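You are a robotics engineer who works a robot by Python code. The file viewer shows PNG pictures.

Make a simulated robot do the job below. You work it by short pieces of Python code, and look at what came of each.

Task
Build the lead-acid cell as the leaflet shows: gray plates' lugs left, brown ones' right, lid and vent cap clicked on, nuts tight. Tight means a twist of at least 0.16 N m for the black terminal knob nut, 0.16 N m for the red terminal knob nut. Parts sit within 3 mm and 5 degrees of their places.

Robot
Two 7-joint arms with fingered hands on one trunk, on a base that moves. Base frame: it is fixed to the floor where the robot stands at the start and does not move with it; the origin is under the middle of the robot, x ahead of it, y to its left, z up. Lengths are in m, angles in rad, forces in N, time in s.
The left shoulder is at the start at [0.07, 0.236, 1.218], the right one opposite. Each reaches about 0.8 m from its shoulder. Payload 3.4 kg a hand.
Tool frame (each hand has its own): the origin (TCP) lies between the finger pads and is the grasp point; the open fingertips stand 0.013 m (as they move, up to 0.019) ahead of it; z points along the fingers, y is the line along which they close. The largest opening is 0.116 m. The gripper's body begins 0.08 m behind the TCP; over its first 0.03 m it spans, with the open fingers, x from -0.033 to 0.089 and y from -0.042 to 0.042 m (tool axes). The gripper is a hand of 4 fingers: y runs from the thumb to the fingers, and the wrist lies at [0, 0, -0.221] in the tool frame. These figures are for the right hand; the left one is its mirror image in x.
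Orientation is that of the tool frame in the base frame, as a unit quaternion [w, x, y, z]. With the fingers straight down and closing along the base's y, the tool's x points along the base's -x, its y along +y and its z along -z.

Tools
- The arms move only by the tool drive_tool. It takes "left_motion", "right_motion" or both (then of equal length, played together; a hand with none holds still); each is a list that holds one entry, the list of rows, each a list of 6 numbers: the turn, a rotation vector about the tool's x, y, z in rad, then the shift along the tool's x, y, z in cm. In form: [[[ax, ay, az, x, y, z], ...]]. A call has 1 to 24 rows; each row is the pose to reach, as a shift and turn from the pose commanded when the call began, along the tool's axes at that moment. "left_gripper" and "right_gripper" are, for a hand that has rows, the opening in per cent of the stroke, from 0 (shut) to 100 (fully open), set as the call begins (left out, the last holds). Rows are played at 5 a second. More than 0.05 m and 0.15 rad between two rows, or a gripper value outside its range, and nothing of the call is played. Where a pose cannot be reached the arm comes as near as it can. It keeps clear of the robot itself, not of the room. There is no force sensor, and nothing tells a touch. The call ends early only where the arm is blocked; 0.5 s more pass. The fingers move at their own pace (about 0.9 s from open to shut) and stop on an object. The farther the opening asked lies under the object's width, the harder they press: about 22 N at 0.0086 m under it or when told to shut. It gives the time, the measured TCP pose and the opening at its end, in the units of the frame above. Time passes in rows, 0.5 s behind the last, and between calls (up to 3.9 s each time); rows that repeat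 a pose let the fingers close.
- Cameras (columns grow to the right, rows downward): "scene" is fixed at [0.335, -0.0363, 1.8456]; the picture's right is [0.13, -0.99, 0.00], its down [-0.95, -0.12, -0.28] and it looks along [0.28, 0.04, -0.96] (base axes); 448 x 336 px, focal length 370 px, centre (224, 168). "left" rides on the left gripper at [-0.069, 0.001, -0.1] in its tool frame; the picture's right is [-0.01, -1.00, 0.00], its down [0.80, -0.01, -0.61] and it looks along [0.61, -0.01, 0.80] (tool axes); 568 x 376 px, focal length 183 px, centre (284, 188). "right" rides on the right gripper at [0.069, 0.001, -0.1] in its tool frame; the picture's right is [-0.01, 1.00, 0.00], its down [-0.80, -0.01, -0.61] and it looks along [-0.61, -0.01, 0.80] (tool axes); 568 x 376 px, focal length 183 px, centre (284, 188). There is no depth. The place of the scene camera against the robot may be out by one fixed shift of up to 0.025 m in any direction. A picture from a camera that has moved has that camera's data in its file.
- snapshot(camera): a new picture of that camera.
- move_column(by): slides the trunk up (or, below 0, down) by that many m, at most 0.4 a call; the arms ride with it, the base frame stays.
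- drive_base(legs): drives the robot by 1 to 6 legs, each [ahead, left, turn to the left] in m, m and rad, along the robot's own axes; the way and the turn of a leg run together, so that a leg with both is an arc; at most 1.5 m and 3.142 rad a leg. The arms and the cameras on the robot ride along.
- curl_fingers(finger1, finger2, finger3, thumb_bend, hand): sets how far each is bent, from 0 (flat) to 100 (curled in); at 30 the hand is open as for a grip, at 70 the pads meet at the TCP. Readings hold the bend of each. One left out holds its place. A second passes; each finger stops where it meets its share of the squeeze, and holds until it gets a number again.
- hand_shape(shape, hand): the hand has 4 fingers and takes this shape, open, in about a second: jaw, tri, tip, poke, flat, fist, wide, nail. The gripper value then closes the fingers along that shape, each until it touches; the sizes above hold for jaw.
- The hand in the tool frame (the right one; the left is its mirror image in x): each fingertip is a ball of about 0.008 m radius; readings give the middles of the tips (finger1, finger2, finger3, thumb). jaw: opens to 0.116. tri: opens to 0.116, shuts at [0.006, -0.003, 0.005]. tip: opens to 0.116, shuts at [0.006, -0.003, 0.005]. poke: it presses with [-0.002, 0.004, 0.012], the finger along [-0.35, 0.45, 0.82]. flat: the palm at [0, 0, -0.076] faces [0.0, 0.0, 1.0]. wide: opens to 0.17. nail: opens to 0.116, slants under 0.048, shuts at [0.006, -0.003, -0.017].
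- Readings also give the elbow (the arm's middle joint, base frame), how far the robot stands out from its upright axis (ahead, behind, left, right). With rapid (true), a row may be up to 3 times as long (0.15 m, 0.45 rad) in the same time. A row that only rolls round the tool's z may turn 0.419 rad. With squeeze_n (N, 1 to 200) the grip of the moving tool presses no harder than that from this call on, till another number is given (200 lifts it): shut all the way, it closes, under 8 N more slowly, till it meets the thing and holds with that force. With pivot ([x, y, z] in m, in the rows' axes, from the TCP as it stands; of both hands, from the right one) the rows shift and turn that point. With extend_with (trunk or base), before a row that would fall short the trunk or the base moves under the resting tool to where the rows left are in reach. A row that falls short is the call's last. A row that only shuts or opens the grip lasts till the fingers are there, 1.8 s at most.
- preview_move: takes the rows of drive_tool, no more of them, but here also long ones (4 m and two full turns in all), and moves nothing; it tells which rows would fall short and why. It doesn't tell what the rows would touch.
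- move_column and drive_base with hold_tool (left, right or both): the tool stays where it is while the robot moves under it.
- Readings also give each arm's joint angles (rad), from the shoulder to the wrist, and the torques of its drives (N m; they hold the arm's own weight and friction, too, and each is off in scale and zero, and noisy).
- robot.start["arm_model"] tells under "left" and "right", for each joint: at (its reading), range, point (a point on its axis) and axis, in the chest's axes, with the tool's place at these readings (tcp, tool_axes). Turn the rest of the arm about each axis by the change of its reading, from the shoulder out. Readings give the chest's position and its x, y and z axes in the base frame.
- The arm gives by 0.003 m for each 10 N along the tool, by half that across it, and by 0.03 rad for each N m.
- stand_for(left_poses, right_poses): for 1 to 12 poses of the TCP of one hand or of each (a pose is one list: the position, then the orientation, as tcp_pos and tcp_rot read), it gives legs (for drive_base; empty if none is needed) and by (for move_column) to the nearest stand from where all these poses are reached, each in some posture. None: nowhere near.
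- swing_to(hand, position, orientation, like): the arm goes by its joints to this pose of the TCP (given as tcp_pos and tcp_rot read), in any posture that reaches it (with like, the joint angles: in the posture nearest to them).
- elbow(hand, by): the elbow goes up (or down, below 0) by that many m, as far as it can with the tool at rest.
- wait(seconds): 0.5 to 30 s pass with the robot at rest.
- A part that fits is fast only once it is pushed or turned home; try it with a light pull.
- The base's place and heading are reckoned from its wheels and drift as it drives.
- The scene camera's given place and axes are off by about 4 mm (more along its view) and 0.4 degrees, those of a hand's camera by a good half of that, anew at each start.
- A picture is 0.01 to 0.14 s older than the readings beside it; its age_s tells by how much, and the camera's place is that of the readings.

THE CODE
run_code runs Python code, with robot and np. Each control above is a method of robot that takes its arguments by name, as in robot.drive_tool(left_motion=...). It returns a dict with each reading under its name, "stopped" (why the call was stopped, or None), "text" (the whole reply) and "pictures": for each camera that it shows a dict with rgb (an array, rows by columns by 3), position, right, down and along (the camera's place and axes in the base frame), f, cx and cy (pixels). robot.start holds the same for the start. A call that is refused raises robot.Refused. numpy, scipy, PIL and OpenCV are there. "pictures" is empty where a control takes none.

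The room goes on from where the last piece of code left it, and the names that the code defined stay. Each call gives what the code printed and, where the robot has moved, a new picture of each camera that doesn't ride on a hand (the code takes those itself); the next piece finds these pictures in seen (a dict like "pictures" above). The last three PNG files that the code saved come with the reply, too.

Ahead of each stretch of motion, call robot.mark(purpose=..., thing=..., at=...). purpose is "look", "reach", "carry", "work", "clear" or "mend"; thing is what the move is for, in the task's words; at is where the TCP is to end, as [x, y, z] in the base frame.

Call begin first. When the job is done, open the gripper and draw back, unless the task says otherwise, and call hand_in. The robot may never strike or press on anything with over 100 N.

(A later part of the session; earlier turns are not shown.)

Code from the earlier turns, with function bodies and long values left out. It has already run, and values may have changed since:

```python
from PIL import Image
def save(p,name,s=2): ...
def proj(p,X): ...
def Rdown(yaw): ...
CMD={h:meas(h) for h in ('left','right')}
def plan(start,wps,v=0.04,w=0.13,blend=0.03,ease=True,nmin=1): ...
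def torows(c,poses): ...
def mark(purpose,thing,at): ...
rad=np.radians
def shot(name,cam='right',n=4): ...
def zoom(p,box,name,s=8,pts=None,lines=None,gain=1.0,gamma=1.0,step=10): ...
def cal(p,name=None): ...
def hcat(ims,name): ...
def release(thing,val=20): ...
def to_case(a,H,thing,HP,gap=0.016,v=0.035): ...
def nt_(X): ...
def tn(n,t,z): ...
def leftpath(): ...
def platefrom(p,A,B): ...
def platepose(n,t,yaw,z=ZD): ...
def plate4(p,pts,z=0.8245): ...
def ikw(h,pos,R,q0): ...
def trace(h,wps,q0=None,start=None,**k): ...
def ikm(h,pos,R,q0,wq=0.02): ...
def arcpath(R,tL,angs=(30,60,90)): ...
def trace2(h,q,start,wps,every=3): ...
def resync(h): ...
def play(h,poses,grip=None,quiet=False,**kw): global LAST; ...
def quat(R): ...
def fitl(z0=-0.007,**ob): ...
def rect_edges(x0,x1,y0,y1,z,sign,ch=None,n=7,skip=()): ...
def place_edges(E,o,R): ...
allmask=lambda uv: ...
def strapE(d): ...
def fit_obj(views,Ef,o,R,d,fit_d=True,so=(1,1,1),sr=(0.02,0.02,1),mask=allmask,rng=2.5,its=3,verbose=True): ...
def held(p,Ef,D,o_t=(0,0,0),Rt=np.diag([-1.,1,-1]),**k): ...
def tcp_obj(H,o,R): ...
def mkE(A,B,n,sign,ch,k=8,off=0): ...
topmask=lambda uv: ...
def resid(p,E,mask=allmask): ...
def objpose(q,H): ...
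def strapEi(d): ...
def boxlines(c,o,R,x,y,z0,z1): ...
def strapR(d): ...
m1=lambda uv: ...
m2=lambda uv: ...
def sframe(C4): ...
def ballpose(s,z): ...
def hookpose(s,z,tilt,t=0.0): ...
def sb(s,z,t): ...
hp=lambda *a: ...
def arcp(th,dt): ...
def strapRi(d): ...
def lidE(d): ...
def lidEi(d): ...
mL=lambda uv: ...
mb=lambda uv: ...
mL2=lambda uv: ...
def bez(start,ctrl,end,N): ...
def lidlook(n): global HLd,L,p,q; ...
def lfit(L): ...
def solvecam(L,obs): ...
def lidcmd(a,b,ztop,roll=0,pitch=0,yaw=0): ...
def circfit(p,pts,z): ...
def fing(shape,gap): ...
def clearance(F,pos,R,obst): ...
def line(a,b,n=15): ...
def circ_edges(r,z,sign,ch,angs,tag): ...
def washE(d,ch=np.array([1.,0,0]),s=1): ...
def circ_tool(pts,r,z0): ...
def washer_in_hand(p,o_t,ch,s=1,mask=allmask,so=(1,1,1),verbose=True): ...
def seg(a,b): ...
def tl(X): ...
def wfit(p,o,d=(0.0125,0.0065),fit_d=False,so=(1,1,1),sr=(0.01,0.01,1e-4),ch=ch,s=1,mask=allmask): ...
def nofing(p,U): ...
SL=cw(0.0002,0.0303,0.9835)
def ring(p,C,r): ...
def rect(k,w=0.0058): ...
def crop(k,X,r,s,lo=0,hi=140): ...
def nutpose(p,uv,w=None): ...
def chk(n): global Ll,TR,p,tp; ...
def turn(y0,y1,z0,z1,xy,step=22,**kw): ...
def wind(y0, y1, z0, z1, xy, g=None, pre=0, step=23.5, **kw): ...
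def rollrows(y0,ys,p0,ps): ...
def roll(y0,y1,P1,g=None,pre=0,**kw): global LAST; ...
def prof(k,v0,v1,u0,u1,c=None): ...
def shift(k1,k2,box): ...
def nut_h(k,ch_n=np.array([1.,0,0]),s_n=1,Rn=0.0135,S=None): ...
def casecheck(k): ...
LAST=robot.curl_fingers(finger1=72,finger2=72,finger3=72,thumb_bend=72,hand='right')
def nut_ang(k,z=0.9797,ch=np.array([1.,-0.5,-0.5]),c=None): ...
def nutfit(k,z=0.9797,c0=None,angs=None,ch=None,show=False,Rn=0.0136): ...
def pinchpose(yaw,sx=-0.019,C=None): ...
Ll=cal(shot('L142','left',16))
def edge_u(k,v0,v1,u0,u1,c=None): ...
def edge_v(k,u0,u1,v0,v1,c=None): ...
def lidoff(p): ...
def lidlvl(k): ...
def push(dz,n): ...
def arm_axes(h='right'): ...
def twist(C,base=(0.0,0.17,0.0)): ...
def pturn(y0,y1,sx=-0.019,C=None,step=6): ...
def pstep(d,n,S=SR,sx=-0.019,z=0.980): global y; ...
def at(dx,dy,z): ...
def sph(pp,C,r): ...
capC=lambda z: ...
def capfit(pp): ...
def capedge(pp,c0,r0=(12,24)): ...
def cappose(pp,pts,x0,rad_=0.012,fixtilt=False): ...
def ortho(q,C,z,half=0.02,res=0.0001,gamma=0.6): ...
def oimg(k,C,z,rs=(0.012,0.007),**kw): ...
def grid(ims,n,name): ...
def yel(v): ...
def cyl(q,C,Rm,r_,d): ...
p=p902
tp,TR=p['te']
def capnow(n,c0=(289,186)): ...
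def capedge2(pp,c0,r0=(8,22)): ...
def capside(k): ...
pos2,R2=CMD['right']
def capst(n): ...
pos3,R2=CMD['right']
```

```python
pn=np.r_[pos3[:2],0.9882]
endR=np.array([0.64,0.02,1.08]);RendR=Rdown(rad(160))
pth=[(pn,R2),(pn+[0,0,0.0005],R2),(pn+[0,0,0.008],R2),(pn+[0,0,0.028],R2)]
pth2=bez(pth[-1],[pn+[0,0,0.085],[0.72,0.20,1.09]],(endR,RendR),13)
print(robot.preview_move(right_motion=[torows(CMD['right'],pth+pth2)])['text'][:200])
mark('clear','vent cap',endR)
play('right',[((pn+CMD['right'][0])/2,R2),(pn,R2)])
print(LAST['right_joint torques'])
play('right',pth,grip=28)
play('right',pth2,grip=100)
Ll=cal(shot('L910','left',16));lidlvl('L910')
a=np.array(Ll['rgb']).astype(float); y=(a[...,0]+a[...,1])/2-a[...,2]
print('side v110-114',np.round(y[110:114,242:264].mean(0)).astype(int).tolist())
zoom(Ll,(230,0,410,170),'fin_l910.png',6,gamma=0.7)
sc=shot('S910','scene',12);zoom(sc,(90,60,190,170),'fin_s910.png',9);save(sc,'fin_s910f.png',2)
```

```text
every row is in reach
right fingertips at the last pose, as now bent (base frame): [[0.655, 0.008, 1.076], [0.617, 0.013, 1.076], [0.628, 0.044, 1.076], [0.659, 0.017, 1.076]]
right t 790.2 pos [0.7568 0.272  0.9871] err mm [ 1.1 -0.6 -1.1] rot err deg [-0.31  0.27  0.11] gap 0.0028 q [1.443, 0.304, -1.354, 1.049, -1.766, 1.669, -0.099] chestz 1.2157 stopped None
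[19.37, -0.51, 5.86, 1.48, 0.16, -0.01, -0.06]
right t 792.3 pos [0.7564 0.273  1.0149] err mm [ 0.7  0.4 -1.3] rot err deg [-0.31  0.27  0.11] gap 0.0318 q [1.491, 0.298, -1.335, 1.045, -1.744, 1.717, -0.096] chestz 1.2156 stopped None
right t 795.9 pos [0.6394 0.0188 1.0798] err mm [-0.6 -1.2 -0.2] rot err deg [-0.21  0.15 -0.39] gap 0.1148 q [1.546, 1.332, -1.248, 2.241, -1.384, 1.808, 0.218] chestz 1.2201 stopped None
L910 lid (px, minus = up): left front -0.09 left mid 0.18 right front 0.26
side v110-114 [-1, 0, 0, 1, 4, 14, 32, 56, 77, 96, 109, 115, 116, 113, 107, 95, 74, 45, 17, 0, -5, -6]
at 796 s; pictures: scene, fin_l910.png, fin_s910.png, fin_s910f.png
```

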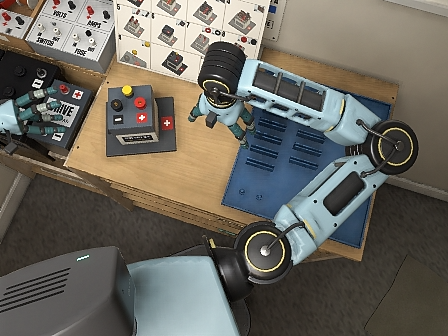

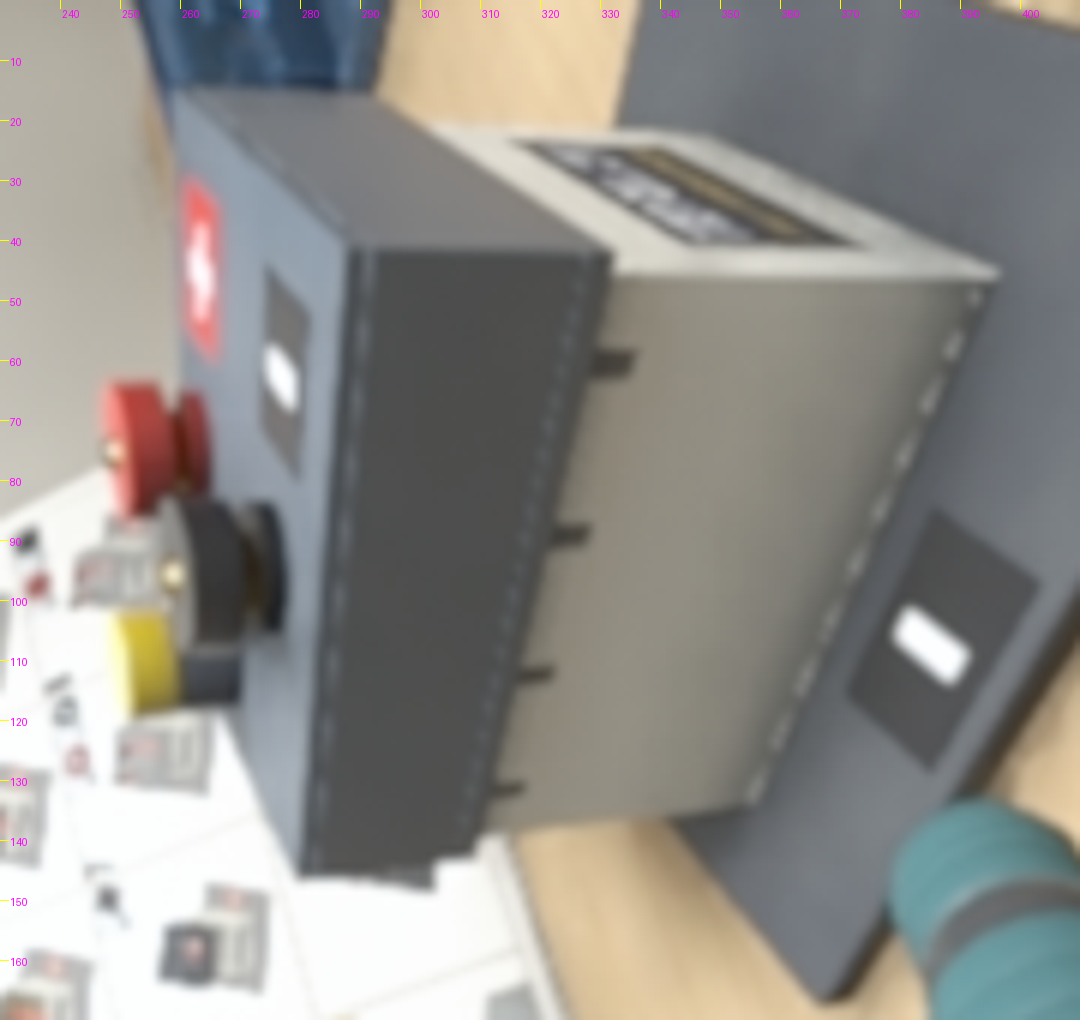

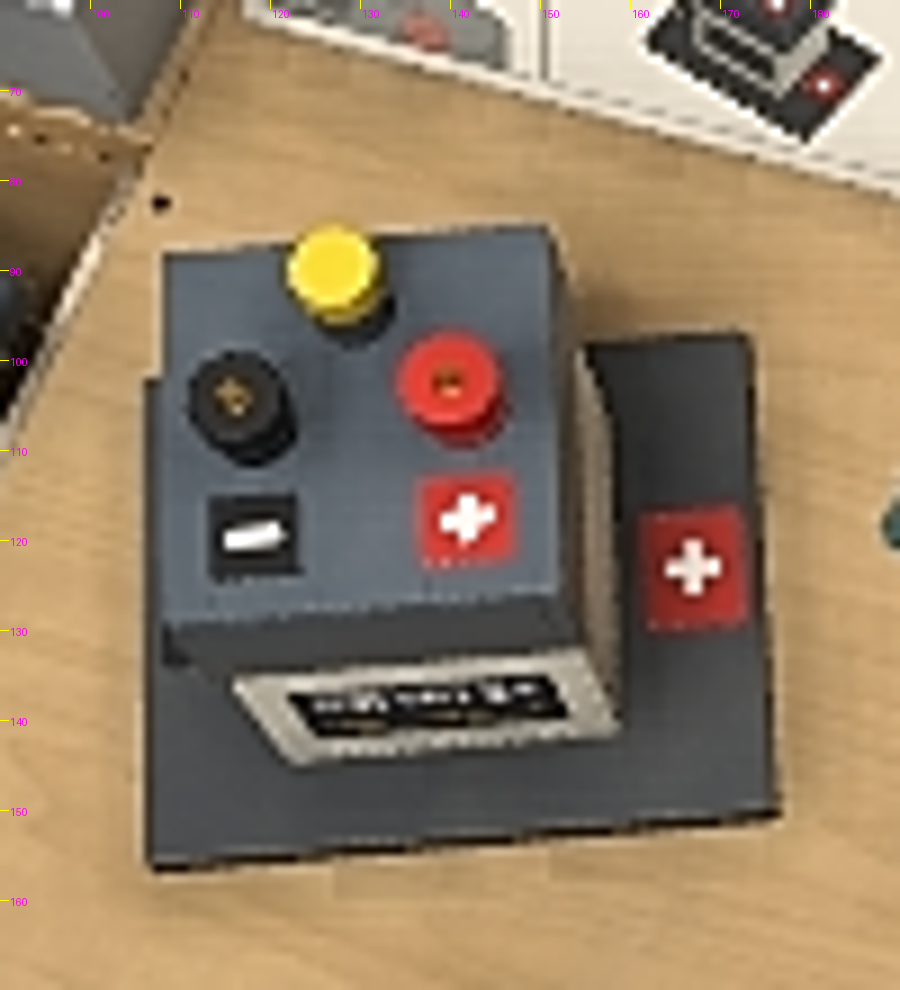

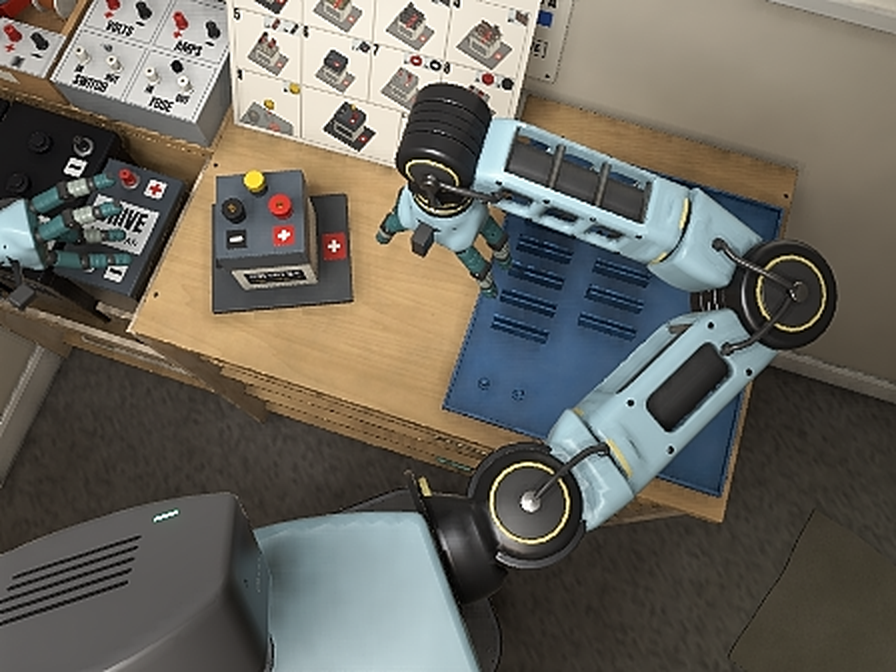

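```python
pl,Rl=CMD['left']
endL=pl-Rl@[0,0,0.07]+[-0.02,0,0.04]
pthL=plan(CMD['left'],[(endL,Rl)],v=0.025)
print(robot.preview_move(left_motion=[torows(CMD['left'],pthL)])['text'][:200])
mark('clear','lead-acid cell',endL)
play('left',pthL,grip=100)
sc=shot('S911','scene',12)
s0=np.array(robot.start['pictures']['scene']['rgb']).astype(np.uint8)
hcat([Image.fromarray(s0).resize((896,672),Image.LANCZOS),Image.fromarray(np.array(sc['rgb']).astype(np.uint8)).resize((896,672),Image.LANCZOS)],'fin_cmp.png')
save(shot('L911','left',8),'fin_l911.png',2);save(shot('R911','right',8),'fin_r911.png',2)
```

```text
every row is in reach
left fingertips at the last pose, as now bent (base frame): [[0.595, 0.459, 1.118], [0.629, 0.476, 1.118], [0.61, 0.513, 0.992], [0.576, 0.495, 0.992]]
left t 798.1 pos [0.6013 0.4923 1.056 ] err mm [ 1.   2.3 -0.6] rot err deg [ 0.03 -0.11 -0.05] gap 0.1157 q [0.923, 0.721, -0.73, 1.162, 2.224, -1.443, -1.401] chestz 1.2201 stopped None
at 798 s; pictures: scene, fin_cmp.png, fin_l911.png, fin_r911.png
```

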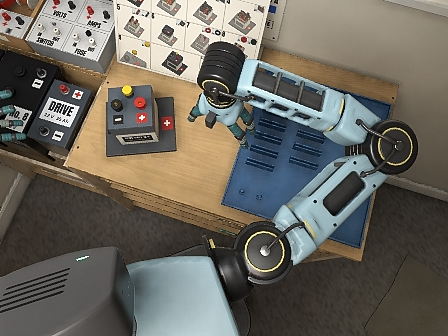

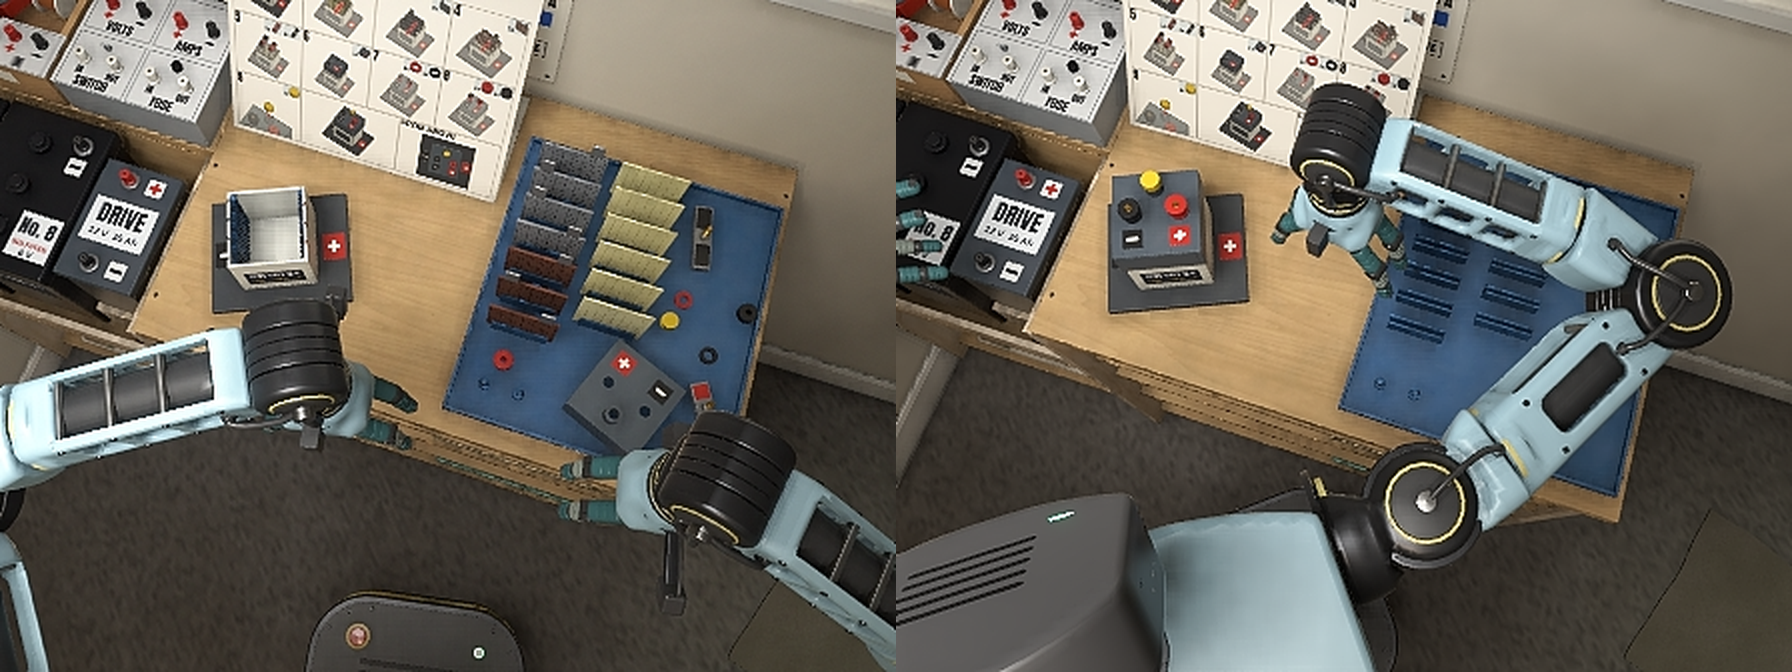

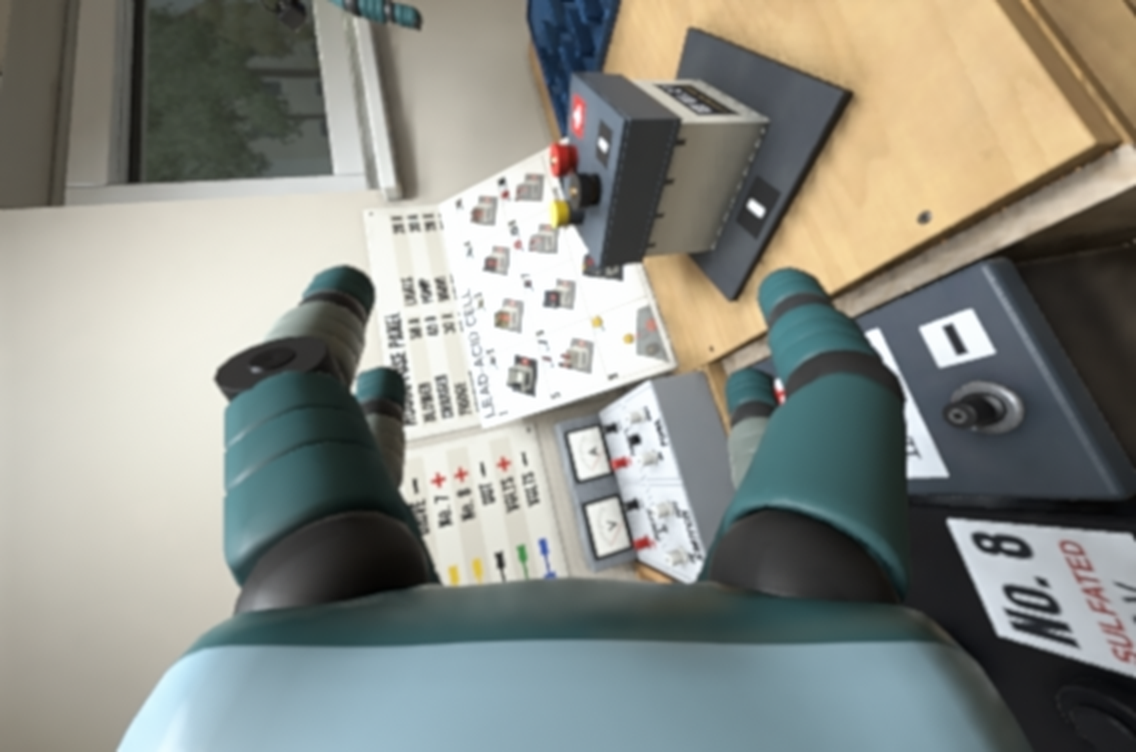

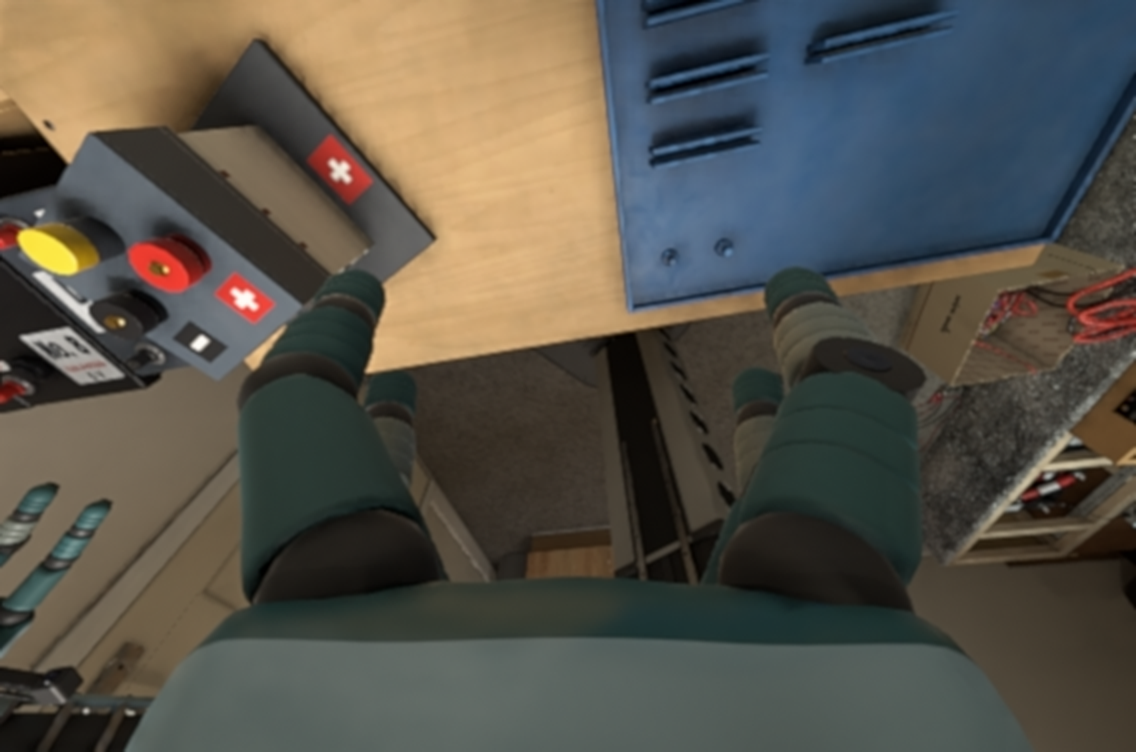

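Request:
hand_in()

```text
Handed in.
```

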